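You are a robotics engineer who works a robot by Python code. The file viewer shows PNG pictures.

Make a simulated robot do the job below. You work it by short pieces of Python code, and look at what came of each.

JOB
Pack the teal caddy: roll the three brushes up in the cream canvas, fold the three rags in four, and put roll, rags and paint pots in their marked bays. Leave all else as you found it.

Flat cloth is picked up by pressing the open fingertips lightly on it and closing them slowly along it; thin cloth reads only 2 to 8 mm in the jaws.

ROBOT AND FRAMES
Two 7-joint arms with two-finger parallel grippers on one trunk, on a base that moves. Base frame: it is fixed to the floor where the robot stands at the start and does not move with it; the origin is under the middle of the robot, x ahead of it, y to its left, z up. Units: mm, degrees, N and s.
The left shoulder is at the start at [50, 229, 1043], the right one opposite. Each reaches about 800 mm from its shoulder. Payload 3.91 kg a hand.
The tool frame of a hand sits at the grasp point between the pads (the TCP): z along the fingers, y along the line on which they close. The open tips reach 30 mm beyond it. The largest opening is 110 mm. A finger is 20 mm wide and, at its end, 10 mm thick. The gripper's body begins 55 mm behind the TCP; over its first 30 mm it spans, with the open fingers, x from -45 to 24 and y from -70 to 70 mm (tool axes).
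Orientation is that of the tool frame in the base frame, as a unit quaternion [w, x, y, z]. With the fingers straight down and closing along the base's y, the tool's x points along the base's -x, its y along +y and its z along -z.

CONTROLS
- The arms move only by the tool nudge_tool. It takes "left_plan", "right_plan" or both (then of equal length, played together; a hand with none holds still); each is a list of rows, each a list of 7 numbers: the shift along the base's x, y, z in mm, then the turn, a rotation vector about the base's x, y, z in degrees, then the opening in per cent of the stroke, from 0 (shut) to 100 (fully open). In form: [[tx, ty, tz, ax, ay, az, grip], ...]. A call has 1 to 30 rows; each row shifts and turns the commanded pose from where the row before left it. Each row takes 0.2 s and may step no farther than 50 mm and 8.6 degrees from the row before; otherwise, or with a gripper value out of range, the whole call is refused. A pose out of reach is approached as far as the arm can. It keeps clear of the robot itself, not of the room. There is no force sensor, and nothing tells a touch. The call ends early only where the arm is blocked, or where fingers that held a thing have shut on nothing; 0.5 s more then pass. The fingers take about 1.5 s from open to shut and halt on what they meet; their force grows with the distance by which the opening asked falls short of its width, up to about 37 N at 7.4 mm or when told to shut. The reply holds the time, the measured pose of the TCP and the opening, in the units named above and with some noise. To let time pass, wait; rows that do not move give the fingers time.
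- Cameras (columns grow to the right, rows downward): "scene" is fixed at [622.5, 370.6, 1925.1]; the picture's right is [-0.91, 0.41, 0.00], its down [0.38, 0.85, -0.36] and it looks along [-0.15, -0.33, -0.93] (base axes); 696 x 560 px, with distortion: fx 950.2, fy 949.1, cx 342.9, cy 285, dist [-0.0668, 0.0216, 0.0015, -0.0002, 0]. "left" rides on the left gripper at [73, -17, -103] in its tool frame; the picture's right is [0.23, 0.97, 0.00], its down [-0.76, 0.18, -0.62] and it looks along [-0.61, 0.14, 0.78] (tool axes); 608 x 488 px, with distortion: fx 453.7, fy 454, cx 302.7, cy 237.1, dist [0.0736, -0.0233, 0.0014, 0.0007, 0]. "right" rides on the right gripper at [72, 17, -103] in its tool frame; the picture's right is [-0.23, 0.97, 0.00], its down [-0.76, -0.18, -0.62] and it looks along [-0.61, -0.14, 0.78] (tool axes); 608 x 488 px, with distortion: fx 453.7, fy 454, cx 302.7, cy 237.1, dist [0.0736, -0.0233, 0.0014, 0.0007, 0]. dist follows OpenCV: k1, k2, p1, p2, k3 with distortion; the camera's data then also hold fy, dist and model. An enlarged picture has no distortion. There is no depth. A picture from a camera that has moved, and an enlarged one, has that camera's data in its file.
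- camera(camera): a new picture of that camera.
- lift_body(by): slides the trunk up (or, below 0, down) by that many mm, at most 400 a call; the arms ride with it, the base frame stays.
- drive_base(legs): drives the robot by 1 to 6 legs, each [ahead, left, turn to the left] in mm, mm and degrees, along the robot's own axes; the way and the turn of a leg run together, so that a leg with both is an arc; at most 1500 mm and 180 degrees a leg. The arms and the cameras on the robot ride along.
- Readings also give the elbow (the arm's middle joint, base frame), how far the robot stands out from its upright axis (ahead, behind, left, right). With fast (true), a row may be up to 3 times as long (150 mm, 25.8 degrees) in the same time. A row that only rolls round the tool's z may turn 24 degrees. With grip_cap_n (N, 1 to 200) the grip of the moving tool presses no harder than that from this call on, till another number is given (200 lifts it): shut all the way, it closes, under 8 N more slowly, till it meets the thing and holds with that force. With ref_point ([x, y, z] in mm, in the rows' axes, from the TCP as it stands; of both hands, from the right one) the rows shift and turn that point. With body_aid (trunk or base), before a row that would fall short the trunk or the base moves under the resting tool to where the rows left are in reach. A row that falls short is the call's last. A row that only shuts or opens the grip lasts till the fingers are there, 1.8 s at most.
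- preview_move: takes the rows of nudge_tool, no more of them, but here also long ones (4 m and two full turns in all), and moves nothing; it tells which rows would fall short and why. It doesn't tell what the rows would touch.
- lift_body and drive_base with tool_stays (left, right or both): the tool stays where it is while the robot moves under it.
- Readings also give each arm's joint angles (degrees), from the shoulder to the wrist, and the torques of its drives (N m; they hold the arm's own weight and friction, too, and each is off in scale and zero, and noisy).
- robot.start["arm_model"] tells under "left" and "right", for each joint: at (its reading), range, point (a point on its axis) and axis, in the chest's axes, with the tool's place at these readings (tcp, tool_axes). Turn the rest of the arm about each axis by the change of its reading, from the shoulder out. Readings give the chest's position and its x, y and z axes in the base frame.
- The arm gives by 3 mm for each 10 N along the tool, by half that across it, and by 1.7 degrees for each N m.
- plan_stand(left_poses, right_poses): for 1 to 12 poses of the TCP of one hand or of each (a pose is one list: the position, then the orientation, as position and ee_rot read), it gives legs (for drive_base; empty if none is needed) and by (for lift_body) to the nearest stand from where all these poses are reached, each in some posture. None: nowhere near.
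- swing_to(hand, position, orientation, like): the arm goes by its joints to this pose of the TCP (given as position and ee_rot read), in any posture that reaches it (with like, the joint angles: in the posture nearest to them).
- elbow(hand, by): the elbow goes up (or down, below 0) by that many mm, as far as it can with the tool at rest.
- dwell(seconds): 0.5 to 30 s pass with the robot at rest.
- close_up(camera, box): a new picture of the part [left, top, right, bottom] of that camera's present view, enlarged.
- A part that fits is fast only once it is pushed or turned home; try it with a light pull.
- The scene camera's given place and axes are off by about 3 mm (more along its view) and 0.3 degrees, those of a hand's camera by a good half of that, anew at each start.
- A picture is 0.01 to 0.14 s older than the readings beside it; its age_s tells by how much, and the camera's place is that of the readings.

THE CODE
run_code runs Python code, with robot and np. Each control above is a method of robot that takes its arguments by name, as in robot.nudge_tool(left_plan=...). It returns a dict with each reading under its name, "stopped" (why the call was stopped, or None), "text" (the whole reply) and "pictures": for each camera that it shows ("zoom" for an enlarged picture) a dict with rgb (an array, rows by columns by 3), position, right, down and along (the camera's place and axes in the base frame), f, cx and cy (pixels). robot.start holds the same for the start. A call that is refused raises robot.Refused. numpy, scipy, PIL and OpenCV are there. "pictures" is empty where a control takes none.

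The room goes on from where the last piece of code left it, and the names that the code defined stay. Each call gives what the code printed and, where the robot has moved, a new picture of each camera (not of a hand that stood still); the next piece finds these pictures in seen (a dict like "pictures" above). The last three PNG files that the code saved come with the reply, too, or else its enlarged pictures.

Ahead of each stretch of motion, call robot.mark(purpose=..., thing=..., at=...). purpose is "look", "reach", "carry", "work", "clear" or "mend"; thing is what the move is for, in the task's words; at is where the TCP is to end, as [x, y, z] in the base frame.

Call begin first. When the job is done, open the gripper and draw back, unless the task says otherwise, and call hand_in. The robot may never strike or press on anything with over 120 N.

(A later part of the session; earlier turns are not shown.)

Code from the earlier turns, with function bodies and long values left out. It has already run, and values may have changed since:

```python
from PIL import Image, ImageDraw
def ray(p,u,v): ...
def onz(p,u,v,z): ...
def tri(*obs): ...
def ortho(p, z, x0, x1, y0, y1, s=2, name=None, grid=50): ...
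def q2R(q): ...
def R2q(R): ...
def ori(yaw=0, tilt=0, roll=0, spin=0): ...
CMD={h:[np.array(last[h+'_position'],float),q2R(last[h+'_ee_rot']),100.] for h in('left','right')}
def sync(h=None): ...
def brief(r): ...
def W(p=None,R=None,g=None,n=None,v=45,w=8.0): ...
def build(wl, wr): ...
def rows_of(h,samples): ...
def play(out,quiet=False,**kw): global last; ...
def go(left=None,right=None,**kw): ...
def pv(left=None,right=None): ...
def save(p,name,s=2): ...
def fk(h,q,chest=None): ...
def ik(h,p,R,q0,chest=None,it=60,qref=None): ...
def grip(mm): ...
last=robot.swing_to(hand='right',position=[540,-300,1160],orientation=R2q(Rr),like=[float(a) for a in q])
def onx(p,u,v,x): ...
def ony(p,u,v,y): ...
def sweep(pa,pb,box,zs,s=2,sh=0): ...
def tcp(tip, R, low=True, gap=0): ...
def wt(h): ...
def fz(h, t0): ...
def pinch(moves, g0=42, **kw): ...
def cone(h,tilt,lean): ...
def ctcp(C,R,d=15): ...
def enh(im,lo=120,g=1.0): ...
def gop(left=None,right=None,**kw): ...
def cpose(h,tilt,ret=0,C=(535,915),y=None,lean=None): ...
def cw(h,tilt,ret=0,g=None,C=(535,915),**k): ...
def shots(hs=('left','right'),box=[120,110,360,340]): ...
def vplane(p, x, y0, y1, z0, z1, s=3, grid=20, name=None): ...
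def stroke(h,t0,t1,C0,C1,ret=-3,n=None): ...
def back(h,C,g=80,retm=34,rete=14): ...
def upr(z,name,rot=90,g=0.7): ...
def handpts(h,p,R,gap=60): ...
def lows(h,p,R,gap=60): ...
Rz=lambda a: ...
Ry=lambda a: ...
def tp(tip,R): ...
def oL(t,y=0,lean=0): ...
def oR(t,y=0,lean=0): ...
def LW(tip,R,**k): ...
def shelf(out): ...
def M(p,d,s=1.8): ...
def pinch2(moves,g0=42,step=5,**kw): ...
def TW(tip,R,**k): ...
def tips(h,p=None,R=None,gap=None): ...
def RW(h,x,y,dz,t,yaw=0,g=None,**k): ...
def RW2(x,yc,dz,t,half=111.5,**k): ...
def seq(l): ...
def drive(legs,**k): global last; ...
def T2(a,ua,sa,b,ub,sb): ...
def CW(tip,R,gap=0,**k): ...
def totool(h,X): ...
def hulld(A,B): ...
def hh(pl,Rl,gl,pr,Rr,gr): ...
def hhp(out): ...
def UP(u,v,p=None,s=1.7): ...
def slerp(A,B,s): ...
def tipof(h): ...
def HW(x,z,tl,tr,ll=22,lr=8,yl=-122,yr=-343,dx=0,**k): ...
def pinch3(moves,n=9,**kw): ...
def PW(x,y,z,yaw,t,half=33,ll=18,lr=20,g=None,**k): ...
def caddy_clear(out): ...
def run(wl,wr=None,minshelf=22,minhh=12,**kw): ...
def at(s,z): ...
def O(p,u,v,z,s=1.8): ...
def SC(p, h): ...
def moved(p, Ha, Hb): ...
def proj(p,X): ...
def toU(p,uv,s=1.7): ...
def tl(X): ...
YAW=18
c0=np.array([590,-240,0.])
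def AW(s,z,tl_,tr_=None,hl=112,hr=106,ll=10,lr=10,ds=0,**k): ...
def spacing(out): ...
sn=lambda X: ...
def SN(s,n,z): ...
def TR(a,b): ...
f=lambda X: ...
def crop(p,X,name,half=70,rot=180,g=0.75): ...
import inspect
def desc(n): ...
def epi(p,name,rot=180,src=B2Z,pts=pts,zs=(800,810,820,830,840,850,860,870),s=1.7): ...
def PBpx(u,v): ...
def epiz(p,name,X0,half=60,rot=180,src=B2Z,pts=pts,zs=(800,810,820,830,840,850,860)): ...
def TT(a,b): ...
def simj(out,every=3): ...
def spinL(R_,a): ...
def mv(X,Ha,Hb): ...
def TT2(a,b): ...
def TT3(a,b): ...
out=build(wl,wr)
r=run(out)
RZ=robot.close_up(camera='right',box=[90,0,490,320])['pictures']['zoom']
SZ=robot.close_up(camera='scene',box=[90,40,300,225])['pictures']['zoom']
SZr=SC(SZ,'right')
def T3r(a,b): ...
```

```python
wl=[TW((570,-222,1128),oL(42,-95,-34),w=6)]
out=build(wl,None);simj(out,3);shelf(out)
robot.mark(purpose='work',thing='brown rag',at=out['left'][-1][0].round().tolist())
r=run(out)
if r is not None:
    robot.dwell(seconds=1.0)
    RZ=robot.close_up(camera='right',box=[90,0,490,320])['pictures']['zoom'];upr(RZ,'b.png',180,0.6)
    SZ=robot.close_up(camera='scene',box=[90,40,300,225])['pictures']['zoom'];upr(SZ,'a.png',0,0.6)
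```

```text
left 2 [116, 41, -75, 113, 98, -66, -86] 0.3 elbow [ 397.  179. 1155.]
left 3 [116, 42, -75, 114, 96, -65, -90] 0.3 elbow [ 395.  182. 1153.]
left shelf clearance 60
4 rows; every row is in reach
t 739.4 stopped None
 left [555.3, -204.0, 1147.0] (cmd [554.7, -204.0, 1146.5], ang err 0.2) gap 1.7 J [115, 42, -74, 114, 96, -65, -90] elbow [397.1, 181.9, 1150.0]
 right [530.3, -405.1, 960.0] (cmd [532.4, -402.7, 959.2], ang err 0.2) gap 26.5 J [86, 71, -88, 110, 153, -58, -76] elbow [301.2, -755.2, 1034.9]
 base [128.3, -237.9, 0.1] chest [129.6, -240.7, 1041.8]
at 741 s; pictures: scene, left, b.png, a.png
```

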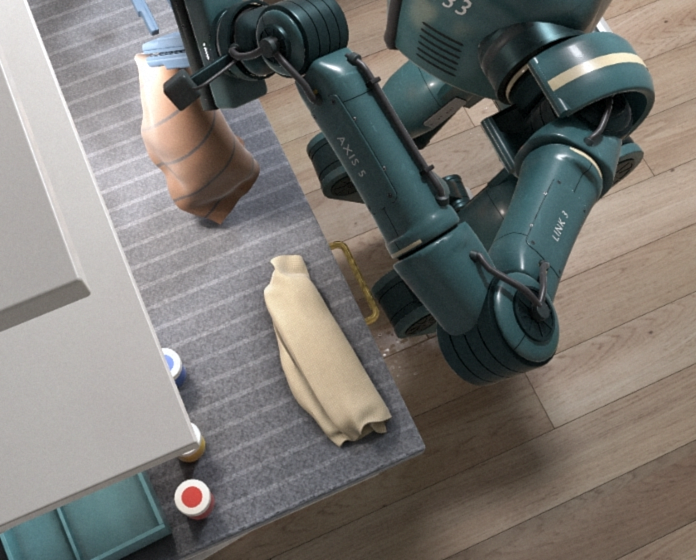

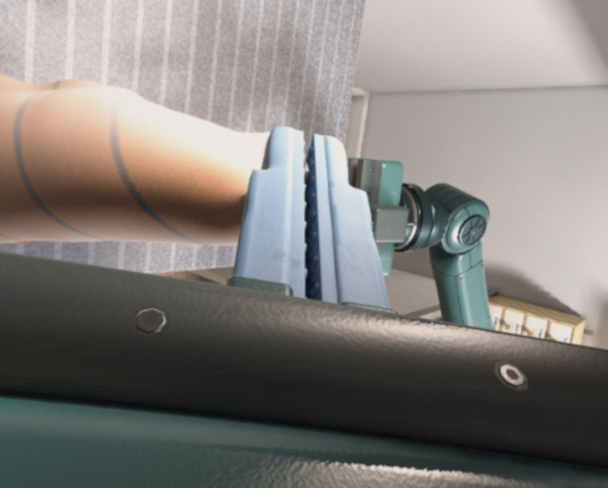

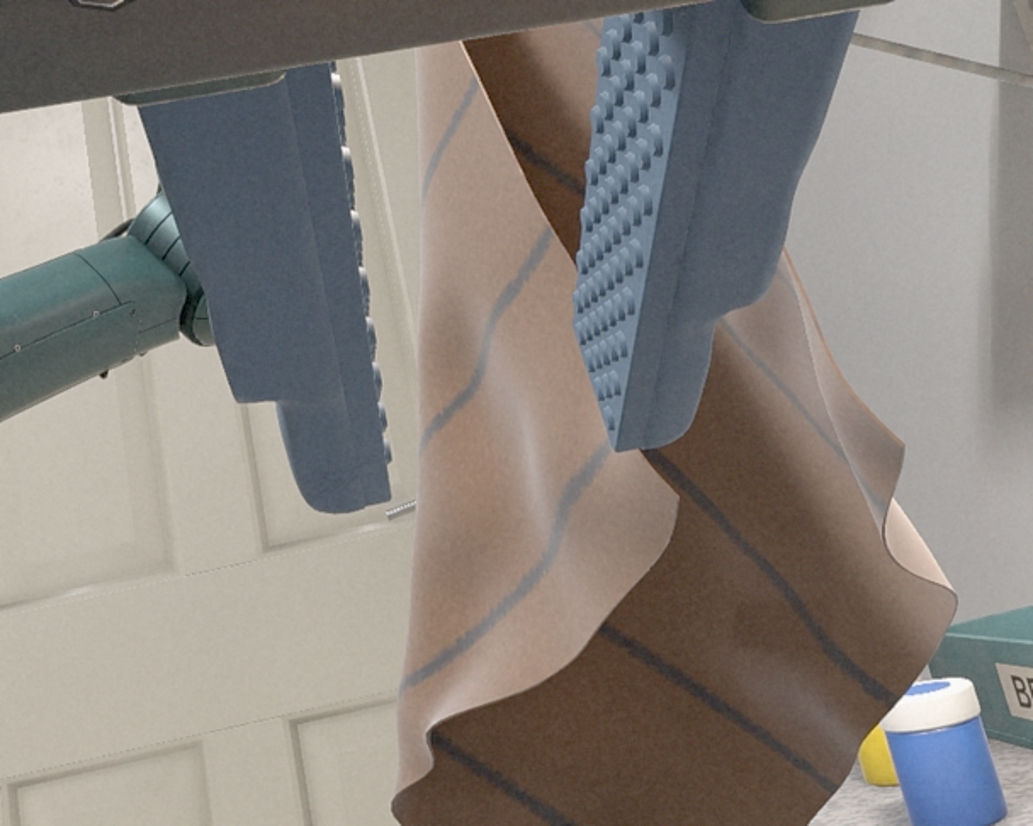

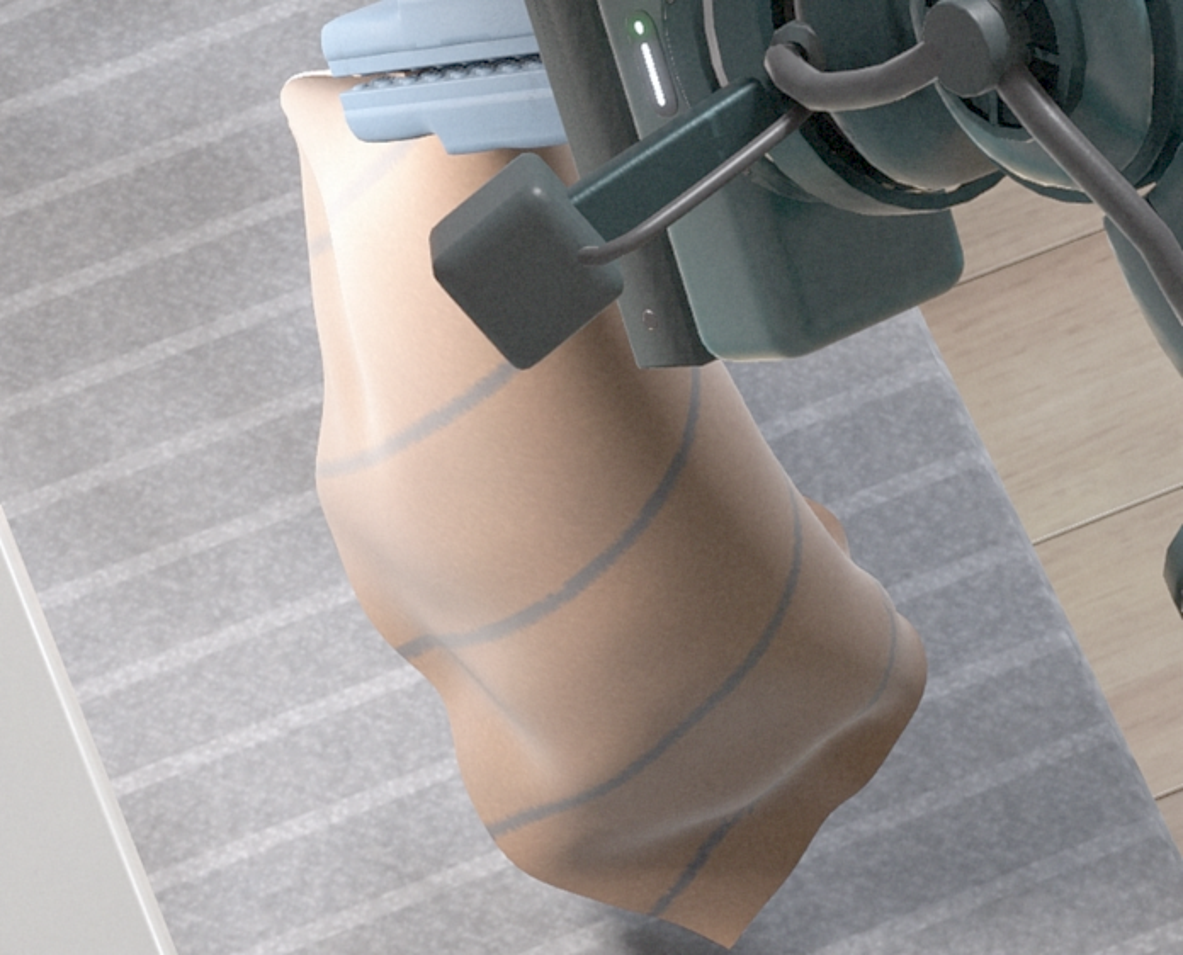

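```python
RZa=robot.close_up(camera='right',box=[90,0,490,320])['pictures']['zoom'];upr(RZa,'a.png',180,0.6)
for y in(-310,-290,-270,-250,-230):
    Xs=[ony(RZ,*UP(*uv,RZ),y) for uv in[(680,495),(552,228),(478,78),(605,625),(432,732),(904,445)]]
    print(y,[x.round().tolist() for x in Xs],np.linalg.norm(Xs[0]-tipof('left')).round(),(proj(SC(SZ,'right'),Xs[0])*1.7).round())
```

```text
-310 [[560.0, -310.0, 935.0], [548.0, -310.0, 988.0], [541.0, -310.0, 1021.0], [541.0, -310.0, 916.0], [508.0, -310.0, 906.0], [602.0, -310.0, 935.0]] 212.0 [452. 242.]
-290 [[563.0, -290.0, 935.0], [551.0, -290.0, 993.0], [543.0, -290.0, 1030.0], [543.0, -290.0, 915.0], [507.0, -290.0, 903.0], [609.0, -290.0, 935.0]] 204.0 [468. 312.]
-270 [[566.0, -270.0, 936.0], [553.0, -270.0, 999.0], [544.0, -270.0, 1038.0], [545.0, -270.0, 914.0], [506.0, -270.0, 901.0], [616.0, -270.0, 936.0]] 198.0 [484. 384.]
-250 [[570.0, -250.0, 936.0], [555.0, -250.0, 1004.0], [546.0, -250.0, 1046.0], [546.0, -250.0, 912.0], [504.0, -250.0, 899.0], [623.0, -250.0, 936.0]] 194.0 [500. 456.]
-230 [[573.0, -230.0, 936.0], [558.0, -230.0, 1009.0], [547.0, -230.0, 1054.0], [548.0, -230.0, 911.0], [503.0, -230.0, 896.0], [630.0, -230.0, 936.0]] 192.0 [517. 529.]
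at 744 s; pictures: a.png
```

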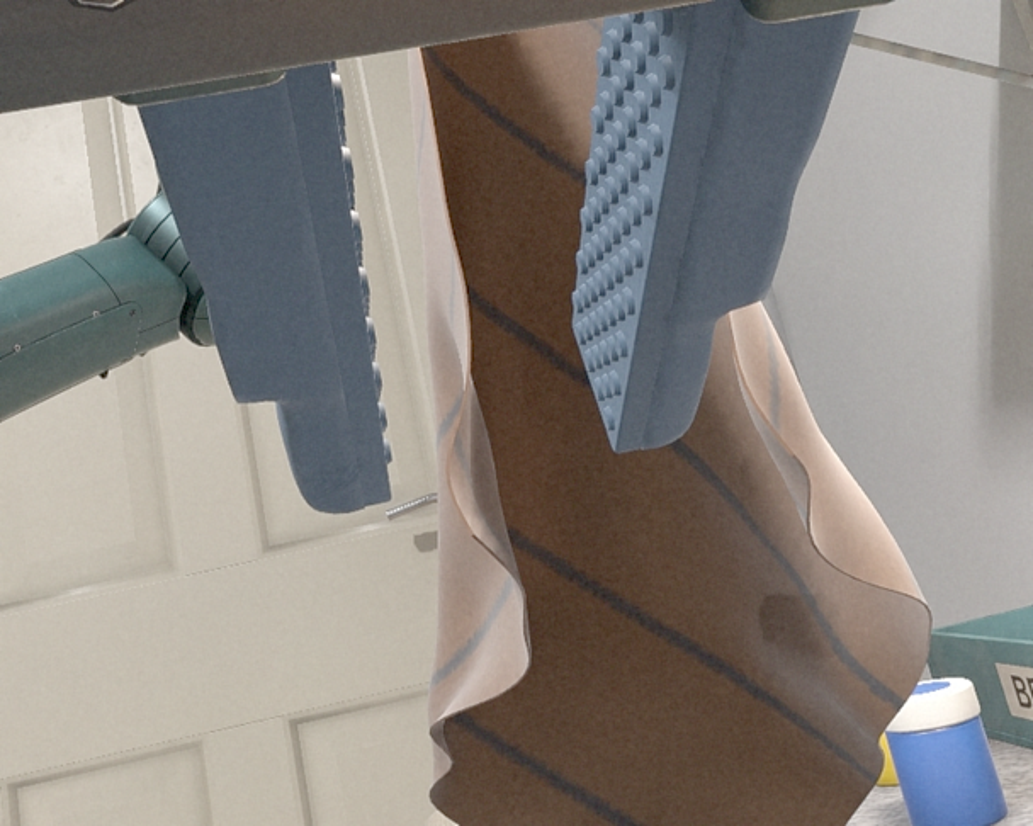

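```python
RZb=robot.close_up(camera='right',box=[90,0,490,320])['pictures']['zoom'];upr(RZb,'a.png',180,0.6)
SZ=robot.close_up(camera='scene',box=[90,40,300,225])['pictures']['zoom'];upr(SZ,'b.png',0,0.6)
LA=robot.camera(camera='left')['pictures']['left'];upr(LA,'c.png',180,0.7)
```

```text
at 744 s; pictures: a.png, b.png, c.png
```

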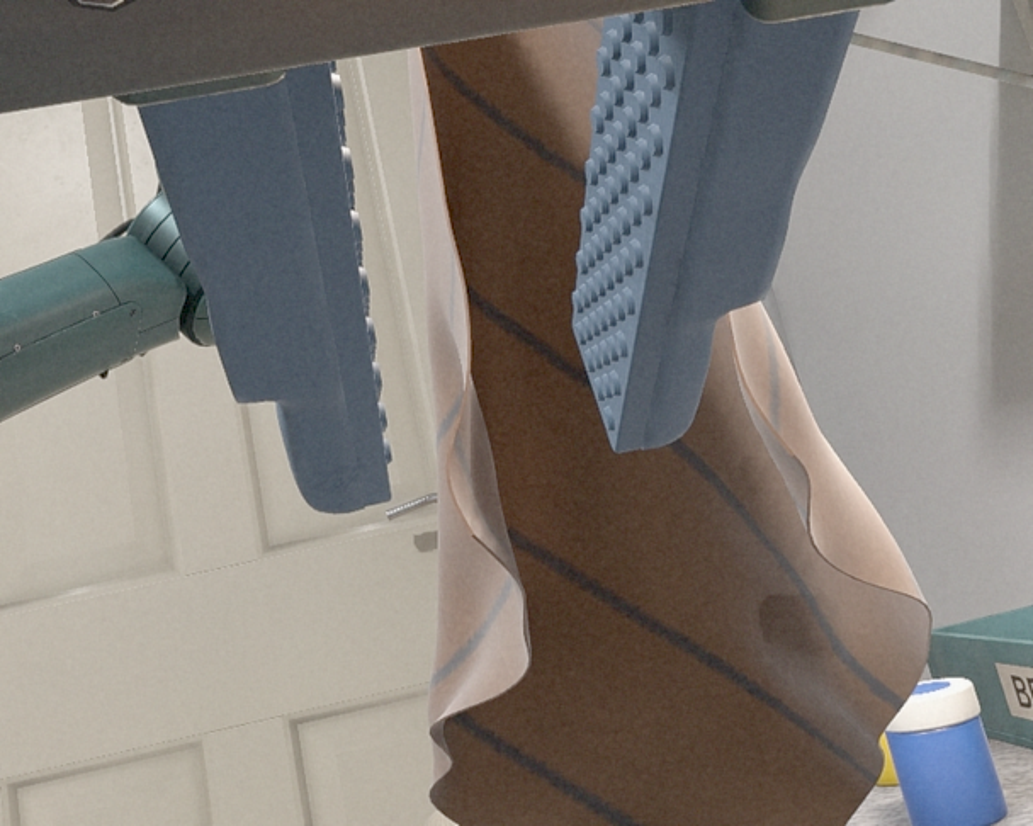

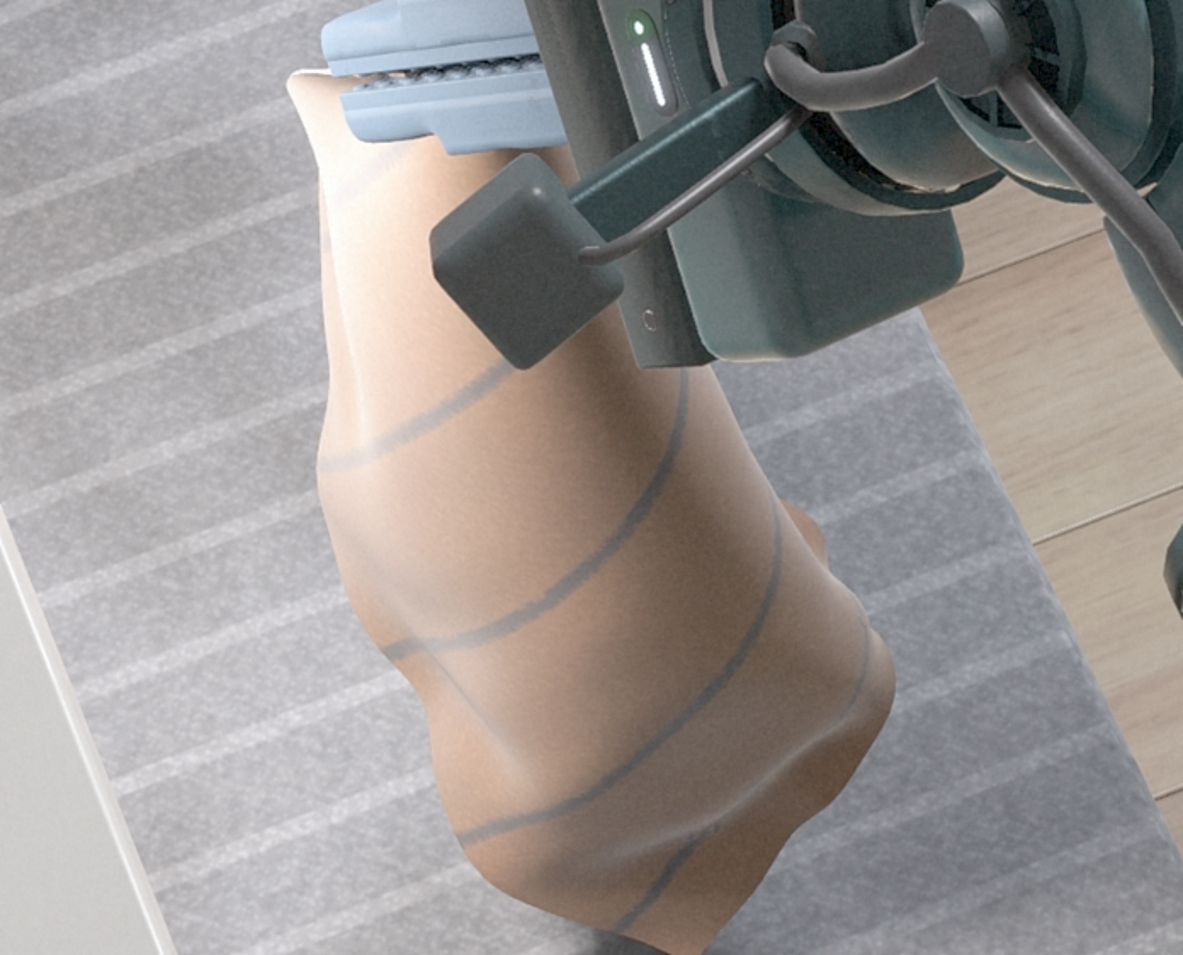

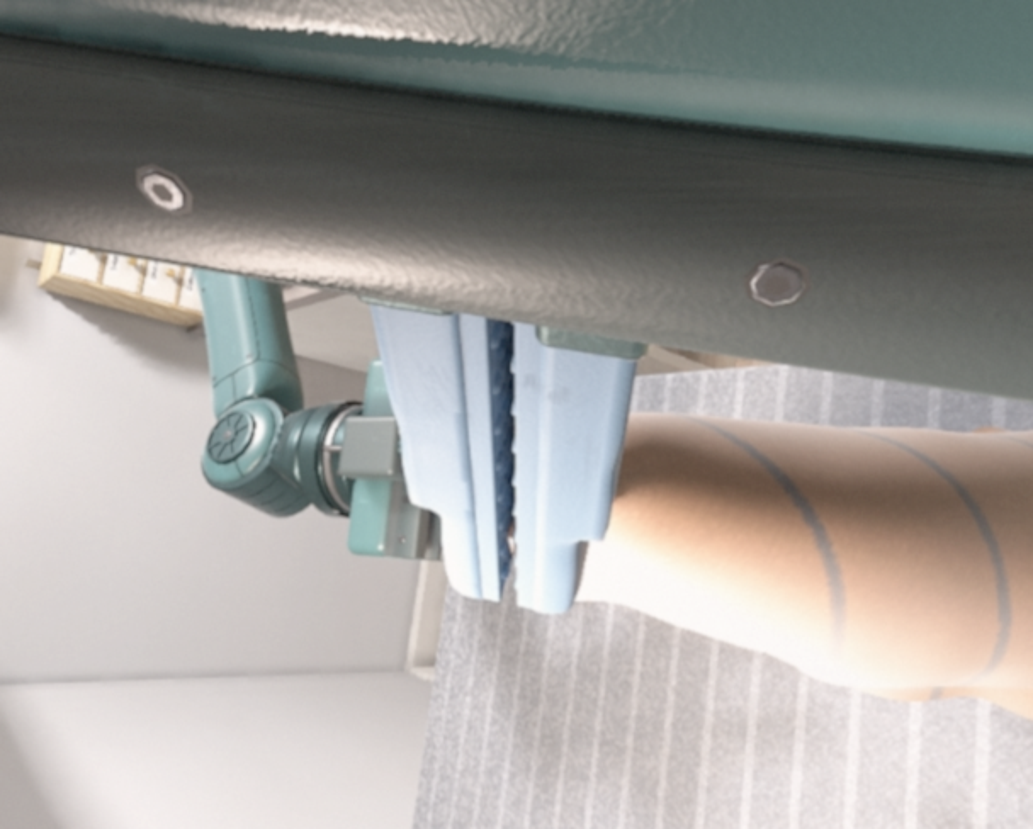

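```python
for y in(-330,-315,-300,-285): print(y,ony(RZb,*UP(472,535,RZb),y).round(1),ony(RZb,*UP(449,475,RZb),y).round(1))
Rr=oR(0,-4,56)
robot.mark(purpose='reach',thing='brown rag corner',at=[523,-312,942])
r=run(None,[TW((519,-352,964),Rr,w=6)])
if r is not None:
    RZc=robot.close_up(camera='right',box=[150,0,450,240])['pictures']['zoom'];upr(RZc,'b.png',180,0.6)
```

```text
-330 [ 522.  -330.   935.8] [ 520.2 -330.   945.8]
-315 [ 521.8 -315.   936. ] [ 520.  -315.   946.9]
-300 [ 521.7 -300.   936.3] [ 519.7 -300.   947.9]
-285 [ 521.6 -285.   936.6] [ 519.5 -285.   948.9]
3 rows; every row is in reach
t 744.8 stopped None
 left [555.2, -204.2, 1147.2] (cmd [554.7, -204.0, 1146.5], ang err 0.3) gap 1.7 J [115, 42, -74, 114, 96, -65, -90] elbow [397.0, 180.9, 1150.0]
 right [515.0, -379.1, 981.2] (cmd [517.3, -376.8, 980.8], ang err 0.2) gap 26.5 J [98, 71, -90, 121, 134, -51, -47] elbow [300.0, -755.1, 1059.2]
 base [128.3, -237.9, 0.1] chest [129.6, -240.8, 1041.8]
at 745 s; pictures: scene, right, b.png
```

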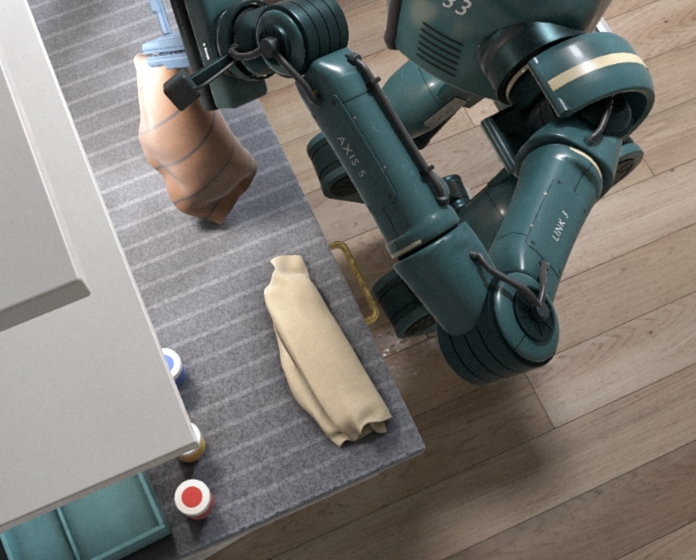

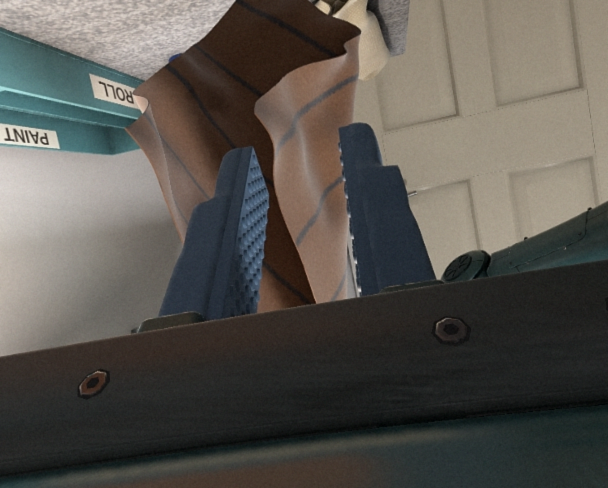

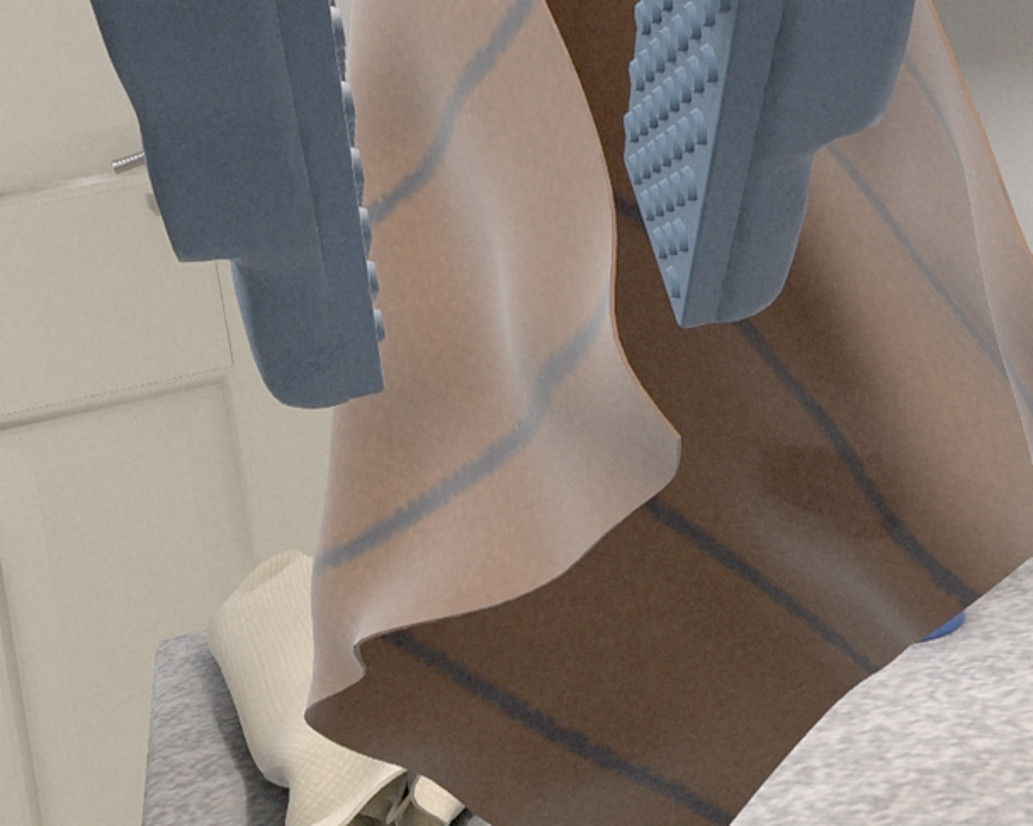

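```python
robot.dwell(seconds=4)
ims=[]
for i in range(4):
    z=robot.close_up(camera='right',box=[150,0,450,240])['pictures']['zoom'];ims.append(z)
    if i<3: robot.dwell(seconds=0.5)
def mosaic(ims,name,rot=180,g=0.6):
    A=[np.array(Image.fromarray((np.clip((z['rgb']/255.)**g,0,1)*255).astype('u1')).rotate(rot)) for z in ims]
    Image.fromarray(np.vstack([np.hstack(A[:2]),np.hstack(A[2:4])])).save(name)
mosaic(ims,'a.png')
```

```text
at 751 s; pictures: scene, a.png
```

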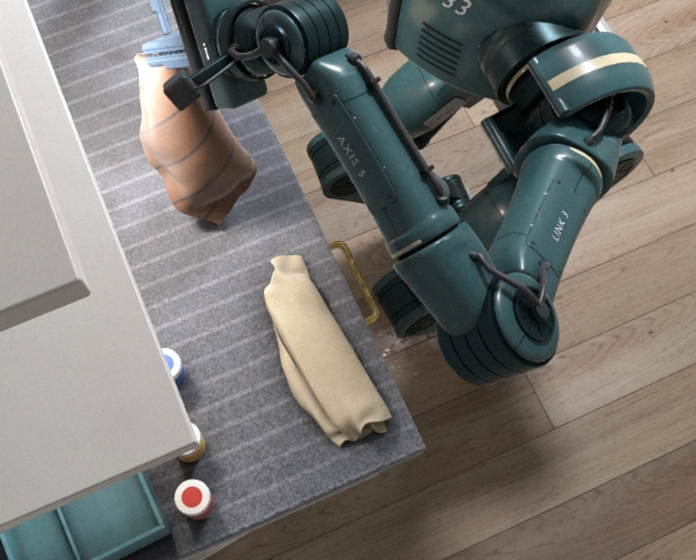

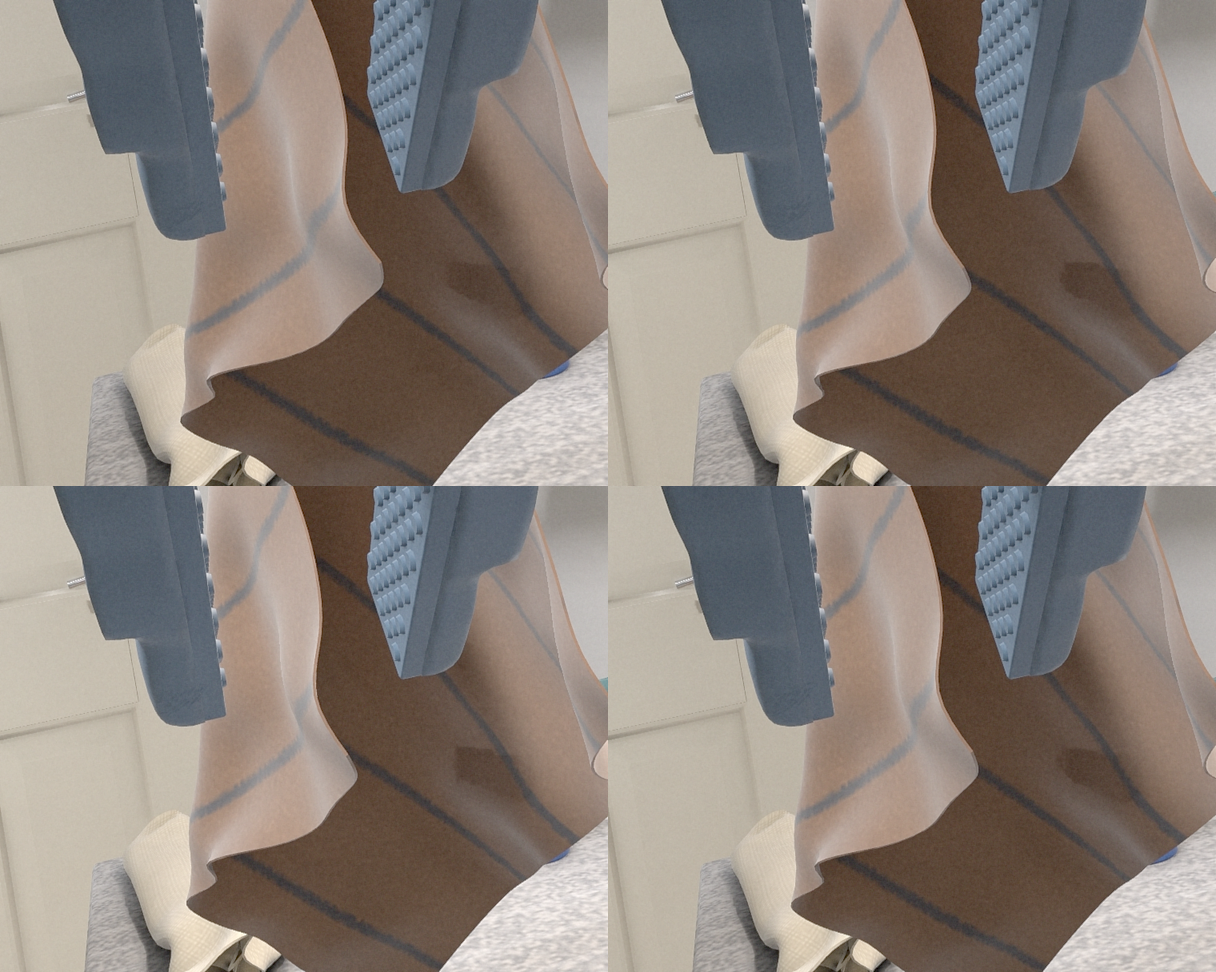

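```python
robot.dwell(seconds=2.5)
RZd=robot.close_up(camera='right',box=[200,30,400,190])['pictures']['zoom'];upr(RZd,'a.png',180,0.55)
for z,uv in zip(ims,[(381,263),(964,268),(349,753),(972,752)]):
    u,v=uv[0]%608,uv[1]%486
    print([onz(z,*UP(u,v,z,1),h).round(1) for h in (934,936,938)])
print(ims[0]['position'],ims[0]['rgb'].shape)
```

```text
[array([ 540. , -300.3,  934. ]), array([ 537.7, -309.2,  936. ]), array([ 535.5, -318.1,  938. ])]
[array([ 534.4, -299.4,  934. ]), array([ 532.4, -308.4,  936. ]), array([ 530.4, -317.3,  938. ])]
[array([ 533.4, -296.8,  934. ]), array([ 531.4, -305.9,  936. ]), array([ 529.5, -315. ,  938. ])]
[array([ 536.3, -299.3,  934. ]), array([ 534.2, -308.3,  936. ]), array([ 532.1, -317.2,  938. ])]
[ 488.9 -503.4  979.5] (486, 608, 3)
at 754 s; pictures: scene, a.png
```

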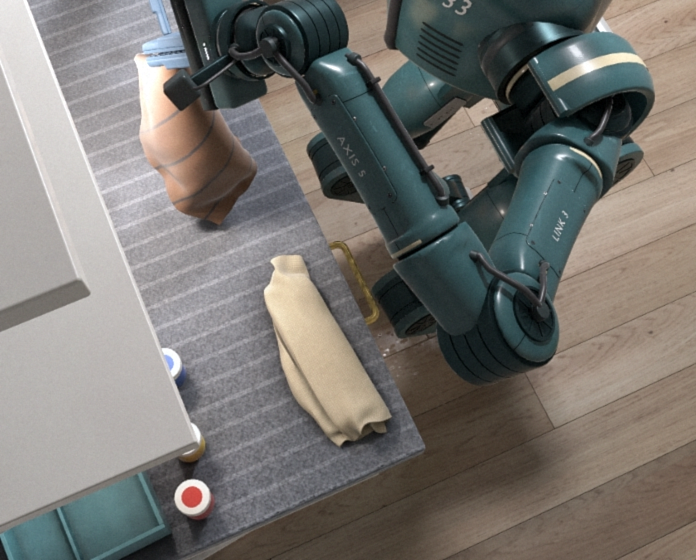

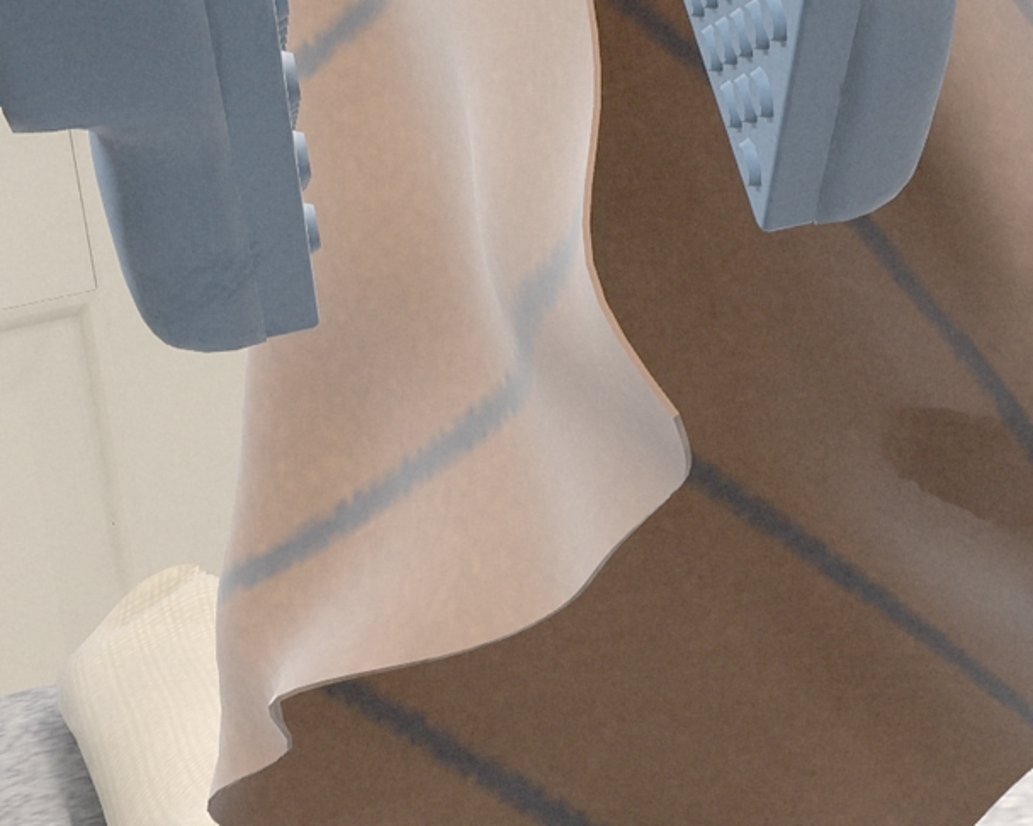

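```python
cX=onz(RZd,*UP(679,416,RZd),936);print(cX)
for a in(15,-15):
    Rr=spinL(oR(0,-7,56),a);print(a,Rr.as_matrix().round(2)[:,1])
Rr=[R_ for R_ in(spinL(oR(0,-7,56),15),spinL(oR(0,-7,56),-15)) if R_.as_matrix()[0,1]*R_.as_matrix()[2,1]>0][0]
tipT=cX+Rr.apply([-10.5,0,19]);print(tipT,Rr.as_matrix().round(2))
out=build(None,[TW(tipT-Rr.apply([0,0,32]),Rr,v=20),TW(tipT,Rr,v=14)]);simj(out,2)
robot.mark(purpose='reach',thing='brown rag corner',at=out['right'][-1][0].round().tolist())
r=run(out)
if r is not None:
    RZe=robot.close_up(camera='right',box=[190,70,410,246])['pictures']['zoom'];upr(RZe,'b.png',180,0.55)
```

```text
[ 534.93780141 -308.35036759  936.        ]
15 [-0.94  0.26  0.21]
-15 [-0.98 -0.03 -0.21]
[ 534.85128591 -286.75568856  933.78361726] [[ 0.19 -0.98  0.1 ]
 [-0.57 -0.03  0.82]
 [-0.8  -0.21 -0.56]]
right 1 [97, 66, -90, 122, 128, -46, -51] 0.0 elbow [ 324. -744. 1059.]
right 3 [96, 62, -92, 122, 124, -42, -51] 0.3 elbow [ 342. -734. 1058.]
right 5 [95, 59, -93, 121, 121, -39, -49] 0.3 elbow [ 356. -725. 1057.]
6 rows; every row is in reach
t 755.1 stopped None
 left [555.2, -204.1, 1147.1] (cmd [554.7, -204.0, 1146.5], ang err 0.3) gap 1.7 J [115, 42, -74, 114, 96, -65, -90] elbow [397.0, 182.0, 1151.0]
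 right [530.1, -314.0, 950.5] (cmd [531.8, -311.4, 950.6], ang err 0.3) gap 26.5 J [95, 59, -93, 122, 121, -39, -50] elbow [354.1, -726.0, 1057.9]
 base [128.3, -237.9, 0.1] chest [129.7, -240.5, 1043.5]
at 755 s; pictures: scene, right, b.png
```

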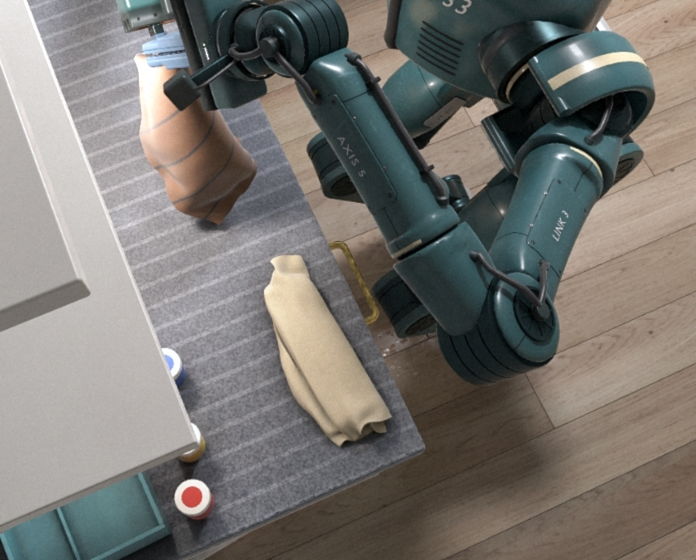

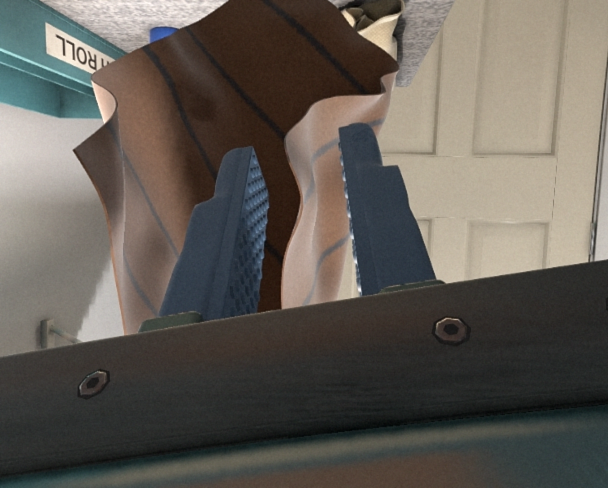

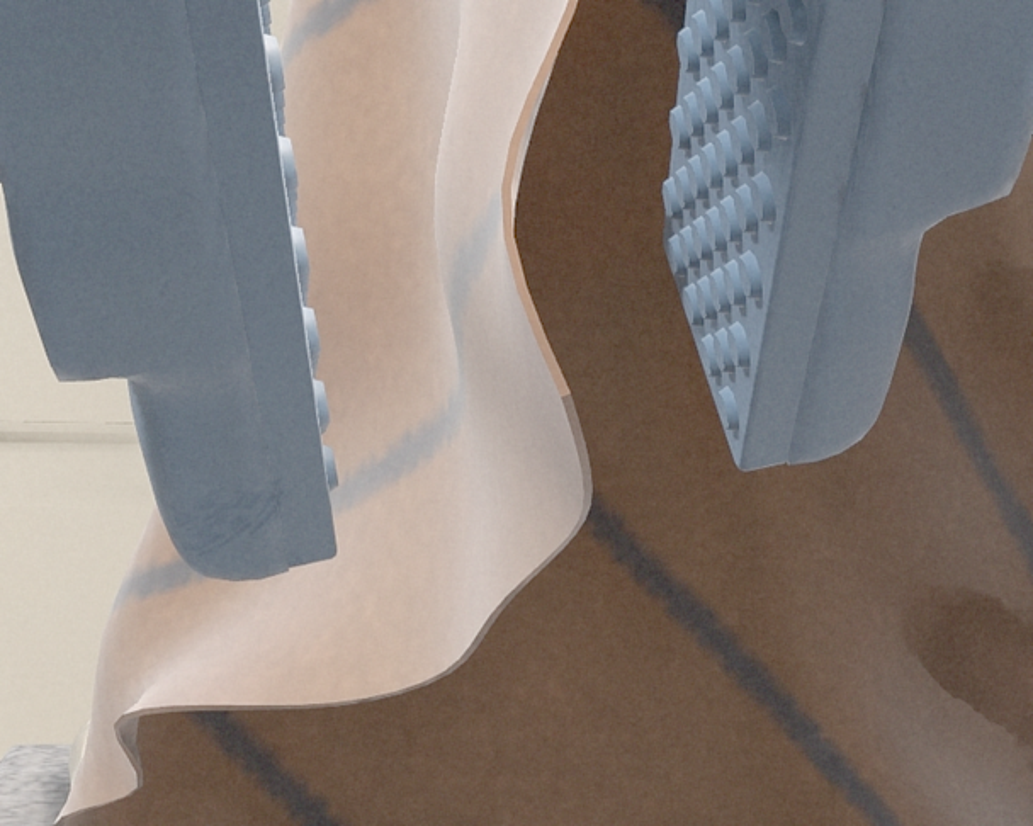

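```python
pr=np.array(last['right_position']);Rm=q2R(last['right_ee_rot'])
for n,a,b,c in [('c',(679,416),(567,396),(472,535)),('st1',(585,225),(510,185),None),('bend',(273,700),(120,718),None)]:
    X,e=tri((RZd,*UP(*a,RZd)),(RZe,*UP(*b,RZe)));print(n,X,e,Rm.inv().apply(X-pr).round(1))
for z in(932,934,936,938):
    X=onz(RZe,*UP(567,396,RZe),z);print(z,X.round(1),Rm.inv().apply(X-pr).round(1))
print(RZe['position'],RZd['position'],RZe['f'])
```

```text
c [ 534.2 -311.   936.5] [0.2, 0.2] [10.3 -1.1 10.7]
st1 [ 533.4 -288.5  949.8] [1.1, 1.1] [-13.3  -3.9  21.7]
bend [ 501.9 -221.   895.9] [0.3, 0.3] [-14.6  36.4 104.3]
932 [ 540.6 -260.6  932. ] [-13.5  -8.   55.3]
934 [ 537.6 -283.8  934. ] [-2.5 -4.7 34.8]
936 [ 534.5 -306.9  936. ] [ 8.4 -1.4 14.4]
938 [ 531.5 -330.1  938. ] [19.4  1.8 -6.1]
[ 517.  -440.1  947.5] [ 488.9 -503.4  979.5] 1259.1
at 755 s; pictures: none, as the robot has not moved
```

```python
p_=CMD['right'][0]+CMD['right'][1].apply([0,0,2.5])
play({'right':[(p_,CMD['right'][1],grip(14)),(p_,CMD['right'][1],0)]})
RZf=robot.close_up(camera='right',box=[190,70,410,246])['pictures']['zoom'];upr(RZf,'b.png',180,0.55)
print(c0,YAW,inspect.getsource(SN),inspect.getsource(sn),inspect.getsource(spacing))
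```

```text
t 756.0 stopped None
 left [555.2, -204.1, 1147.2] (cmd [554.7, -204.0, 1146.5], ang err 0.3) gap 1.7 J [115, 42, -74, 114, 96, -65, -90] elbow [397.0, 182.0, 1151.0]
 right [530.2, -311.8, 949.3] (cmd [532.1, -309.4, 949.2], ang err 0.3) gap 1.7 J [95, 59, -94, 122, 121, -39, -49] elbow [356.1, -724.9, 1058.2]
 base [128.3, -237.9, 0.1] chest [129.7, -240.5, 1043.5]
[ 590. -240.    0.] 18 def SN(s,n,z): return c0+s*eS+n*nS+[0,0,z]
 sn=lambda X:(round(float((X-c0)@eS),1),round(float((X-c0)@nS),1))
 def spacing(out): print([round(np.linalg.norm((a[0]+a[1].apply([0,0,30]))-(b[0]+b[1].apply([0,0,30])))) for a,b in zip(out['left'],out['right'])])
at 756 s; pictures: scene, right, b.png
```

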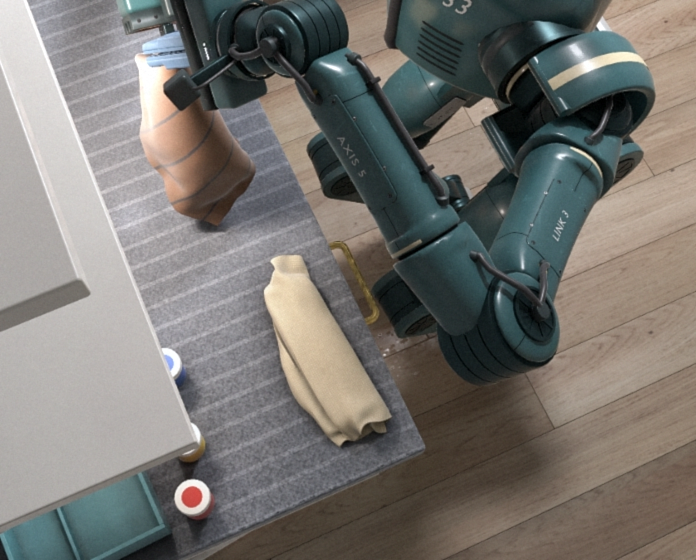

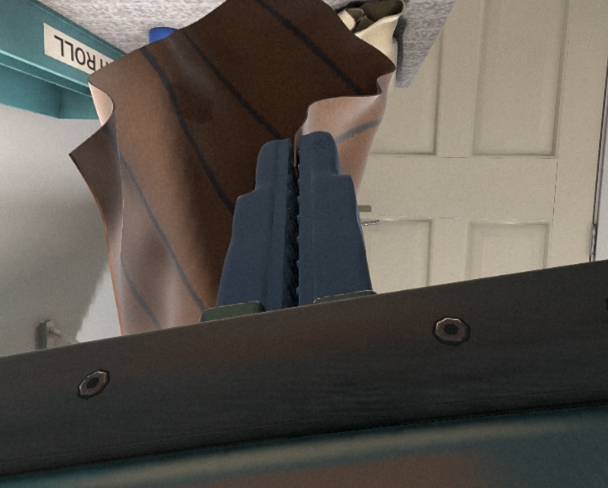

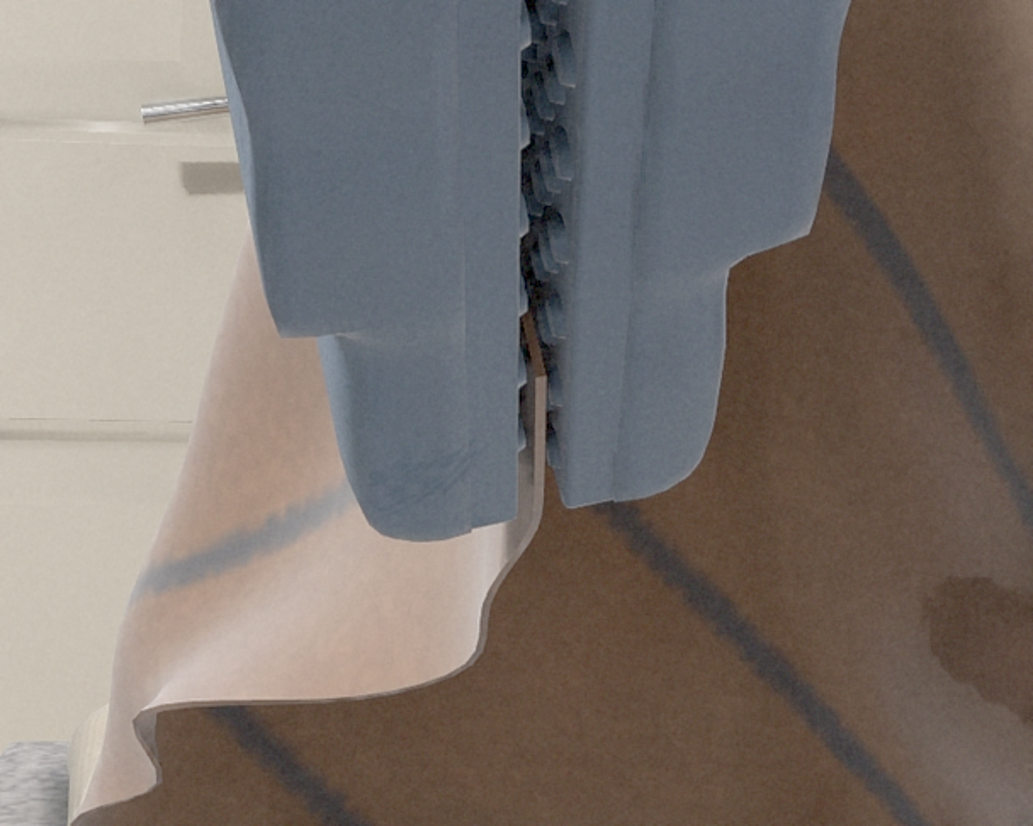

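```python
KA=dict(hl=117.5,hr=109.5,ll=-7,lr=14)
a1=AW(20,1085,48,**KA);a2=AW(60,1070,55,**KA);a3=AW(90,1060,60,v=16,**KA)
wl=[TW((572,-200,1122),oL(44,-58,-24)),TW((572,-165,1105),oL(46,-18,-15)),a1[0],a2[0],a3[0]]
wr=[TW((562,-320,978),oR(8,0,48)),TW((608,-345,1035),oR(28,10,30)),a1[1],a2[1],a3[1]]
out=build(wl,wr);simj(out,4);hhp(out);shelf(out);spacing(out);pv(out)
```

```text
left 3 [124, 37, -81, 118, 86, -78, -51] 0.0 elbow [ 392.  161. 1192.]
left 7 [129, 32, -86, 119, 83, -91, -22] 0.0 elbow [ 392.  135. 1217.]
left 11 [132, 26, -93, 116, 84, -103, 6] 0.0 elbow [ 395.  108. 1234.]
left 15 [126, 26, -103, 116, 64, -101, 14] 0.0 elbow [ 413.  109. 1209.]
right 3 [104, 57, -91, 113, 125, -54, -44] 0.0 elbow [ 359. -720. 1087.]
right 7 [113, 53, -91, 109, 115, -62, -49] 0.0 elbow [ 365. -707. 1120.]
right 11 [120, 50, -92, 110, 98, -60, -47] 0.0 elbow [ 366. -695. 1149.]
right 15 [113, 46, -96, 108, 72, -43, -40] 0.0 elbow [ 392. -678. 1133.]
hand-hand (142, 'body', 'body', 12)
left shelf clearance 82
right shelf clearance 43
[200, 194, 190, 188, 185, 184, 186, 190, 196, 201, 208, 217, 227, 227, 227, 227]
16 rows; every row is in reach
at 756 s; pictures: scene
```

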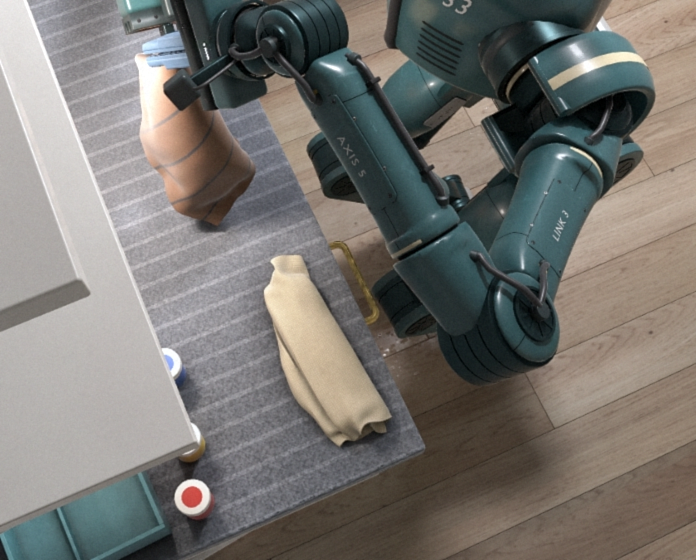

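```python
lay=[AW(84,1048,59,**KA),AW(53,1017,52,**KA),AW(-7,958,38,**KA),AW(-76,887,18,**KA),AW(-42,876,6,**KA),AW(-10,850,-6,**KA),AW(13,824,-14,**KA),AW(22,811,-16,**KA)]
o2=build(wl+seq(lay)[0],wr+seq(lay)[1]);simj({h:o2[h] for h in o2},3);pv(o2)
robot.mark(purpose='work',thing='brown rag',at=out['right'][-1][0].round().tolist())
r=run(out)
if r is not None:
    robot.dwell(seconds=0.8)
    S2=shots(box=[60,30,330,250])
    upr(S2['left'],'a.png',180,0.7);upr(S2['right'],'b.png',180,0.7)
```

```text
left 2 [122, 39, -79, 118, 87, -74, -60] 0.0 elbow [ 392.  169. 1182.]
left 5 [127, 35, -83, 119, 83, -84, -36] 0.0 elbow [ 391.  149. 1205.]
left 8 [130, 30, -87, 118, 83, -94, -15] 0.0 elbow [ 393.  127. 1222.]
left 11 [132, 26, -93, 116, 84, -103, 6] 0.0 elbow [ 395.  108. 1234.]
left 14 [127, 26, -101, 116, 69, -102, 14] 0.0 elbow [ 410.  108. 1215.]
left 17 [123, 26, -101, 120, 71, -102, 19] 0.0 elbow [ 422.  105. 1199.]
left 20 [115, 25, -97, 125, 86, -101, 27] 0.0 elbow [ 445.   99. 1162.]
left 23 [105, 27, -94, 121, 94, -96, 21] 0.0 elbow [ 455.  114. 1115.]
left 26 [97, 30, -95, 101, 102, -95, -2] 0.0 elbow [ 456.  127. 1077.]
left 28 [91, 27, -96, 85, 105, -96, -15] 0.0 elbow [ 464.  114. 1047.]
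right 2 [102, 58, -92, 115, 124, -50, -45] 0.0 elbow [ 358. -721. 1080.]
right 5 [108, 55, -91, 111, 120, -58, -46] 0.0 elbow [ 363. -713. 1104.]
right 8 [114, 52, -91, 107, 113, -63, -51] 0.0 elbow [ 366. -703. 1128.]
right 11 [120, 50, -92, 110, 98, -60, -47] 0.0 elbow [ 366. -695. 1149.]
right 14 [115, 47, -96, 109, 77, -46, -41] 0.0 elbow [ 386. -682. 1138.]
right 17 [113, 49, -98, 113, 77, -47, -39] 0.0 elbow [ 381. -691. 1127.]
right 20 [112, 53, -102, 121, 90, -58, -41] 0.0 elbow [ 368. -705. 1116.]
right 23 [109, 48, -104, 114, 103, -67, -46] 0.0 elbow [ 392. -686. 1111.]
right 26 [102, 31, -105, 84, 117, -80, -58] 0.0 elbow [ 451. -612. 1097.]
right 28 [95, 18, -107, 60, 121, -89, -67] 0.0 elbow [ 480. -547. 1065.]
29 rows; every row is in reach
16 rows; every row is in reach
t 759.7 stopped None
 left [616.3, -112.3, 1077.2] (cmd [615.9, -111.9, 1075.9], ang err 0.1) gap 1.7 J [133, 24, -110, 115, 69, -95, 16] elbow [395.0, 100.0, 1236.1]
 right [685.5, -332.6, 1074.1] (cmd [687.7, -331.0, 1073.6], ang err 0.5) gap 1.7 J [113, 46, -96, 108, 73, -44, -40] elbow [391.1, -679.0, 1132.1]
 base [128.3, -237.9, 0.1] chest [129.5, -240.7, 1042.7]
at 761 s; pictures: scene, right, left, c.png, a.png, b.png
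```

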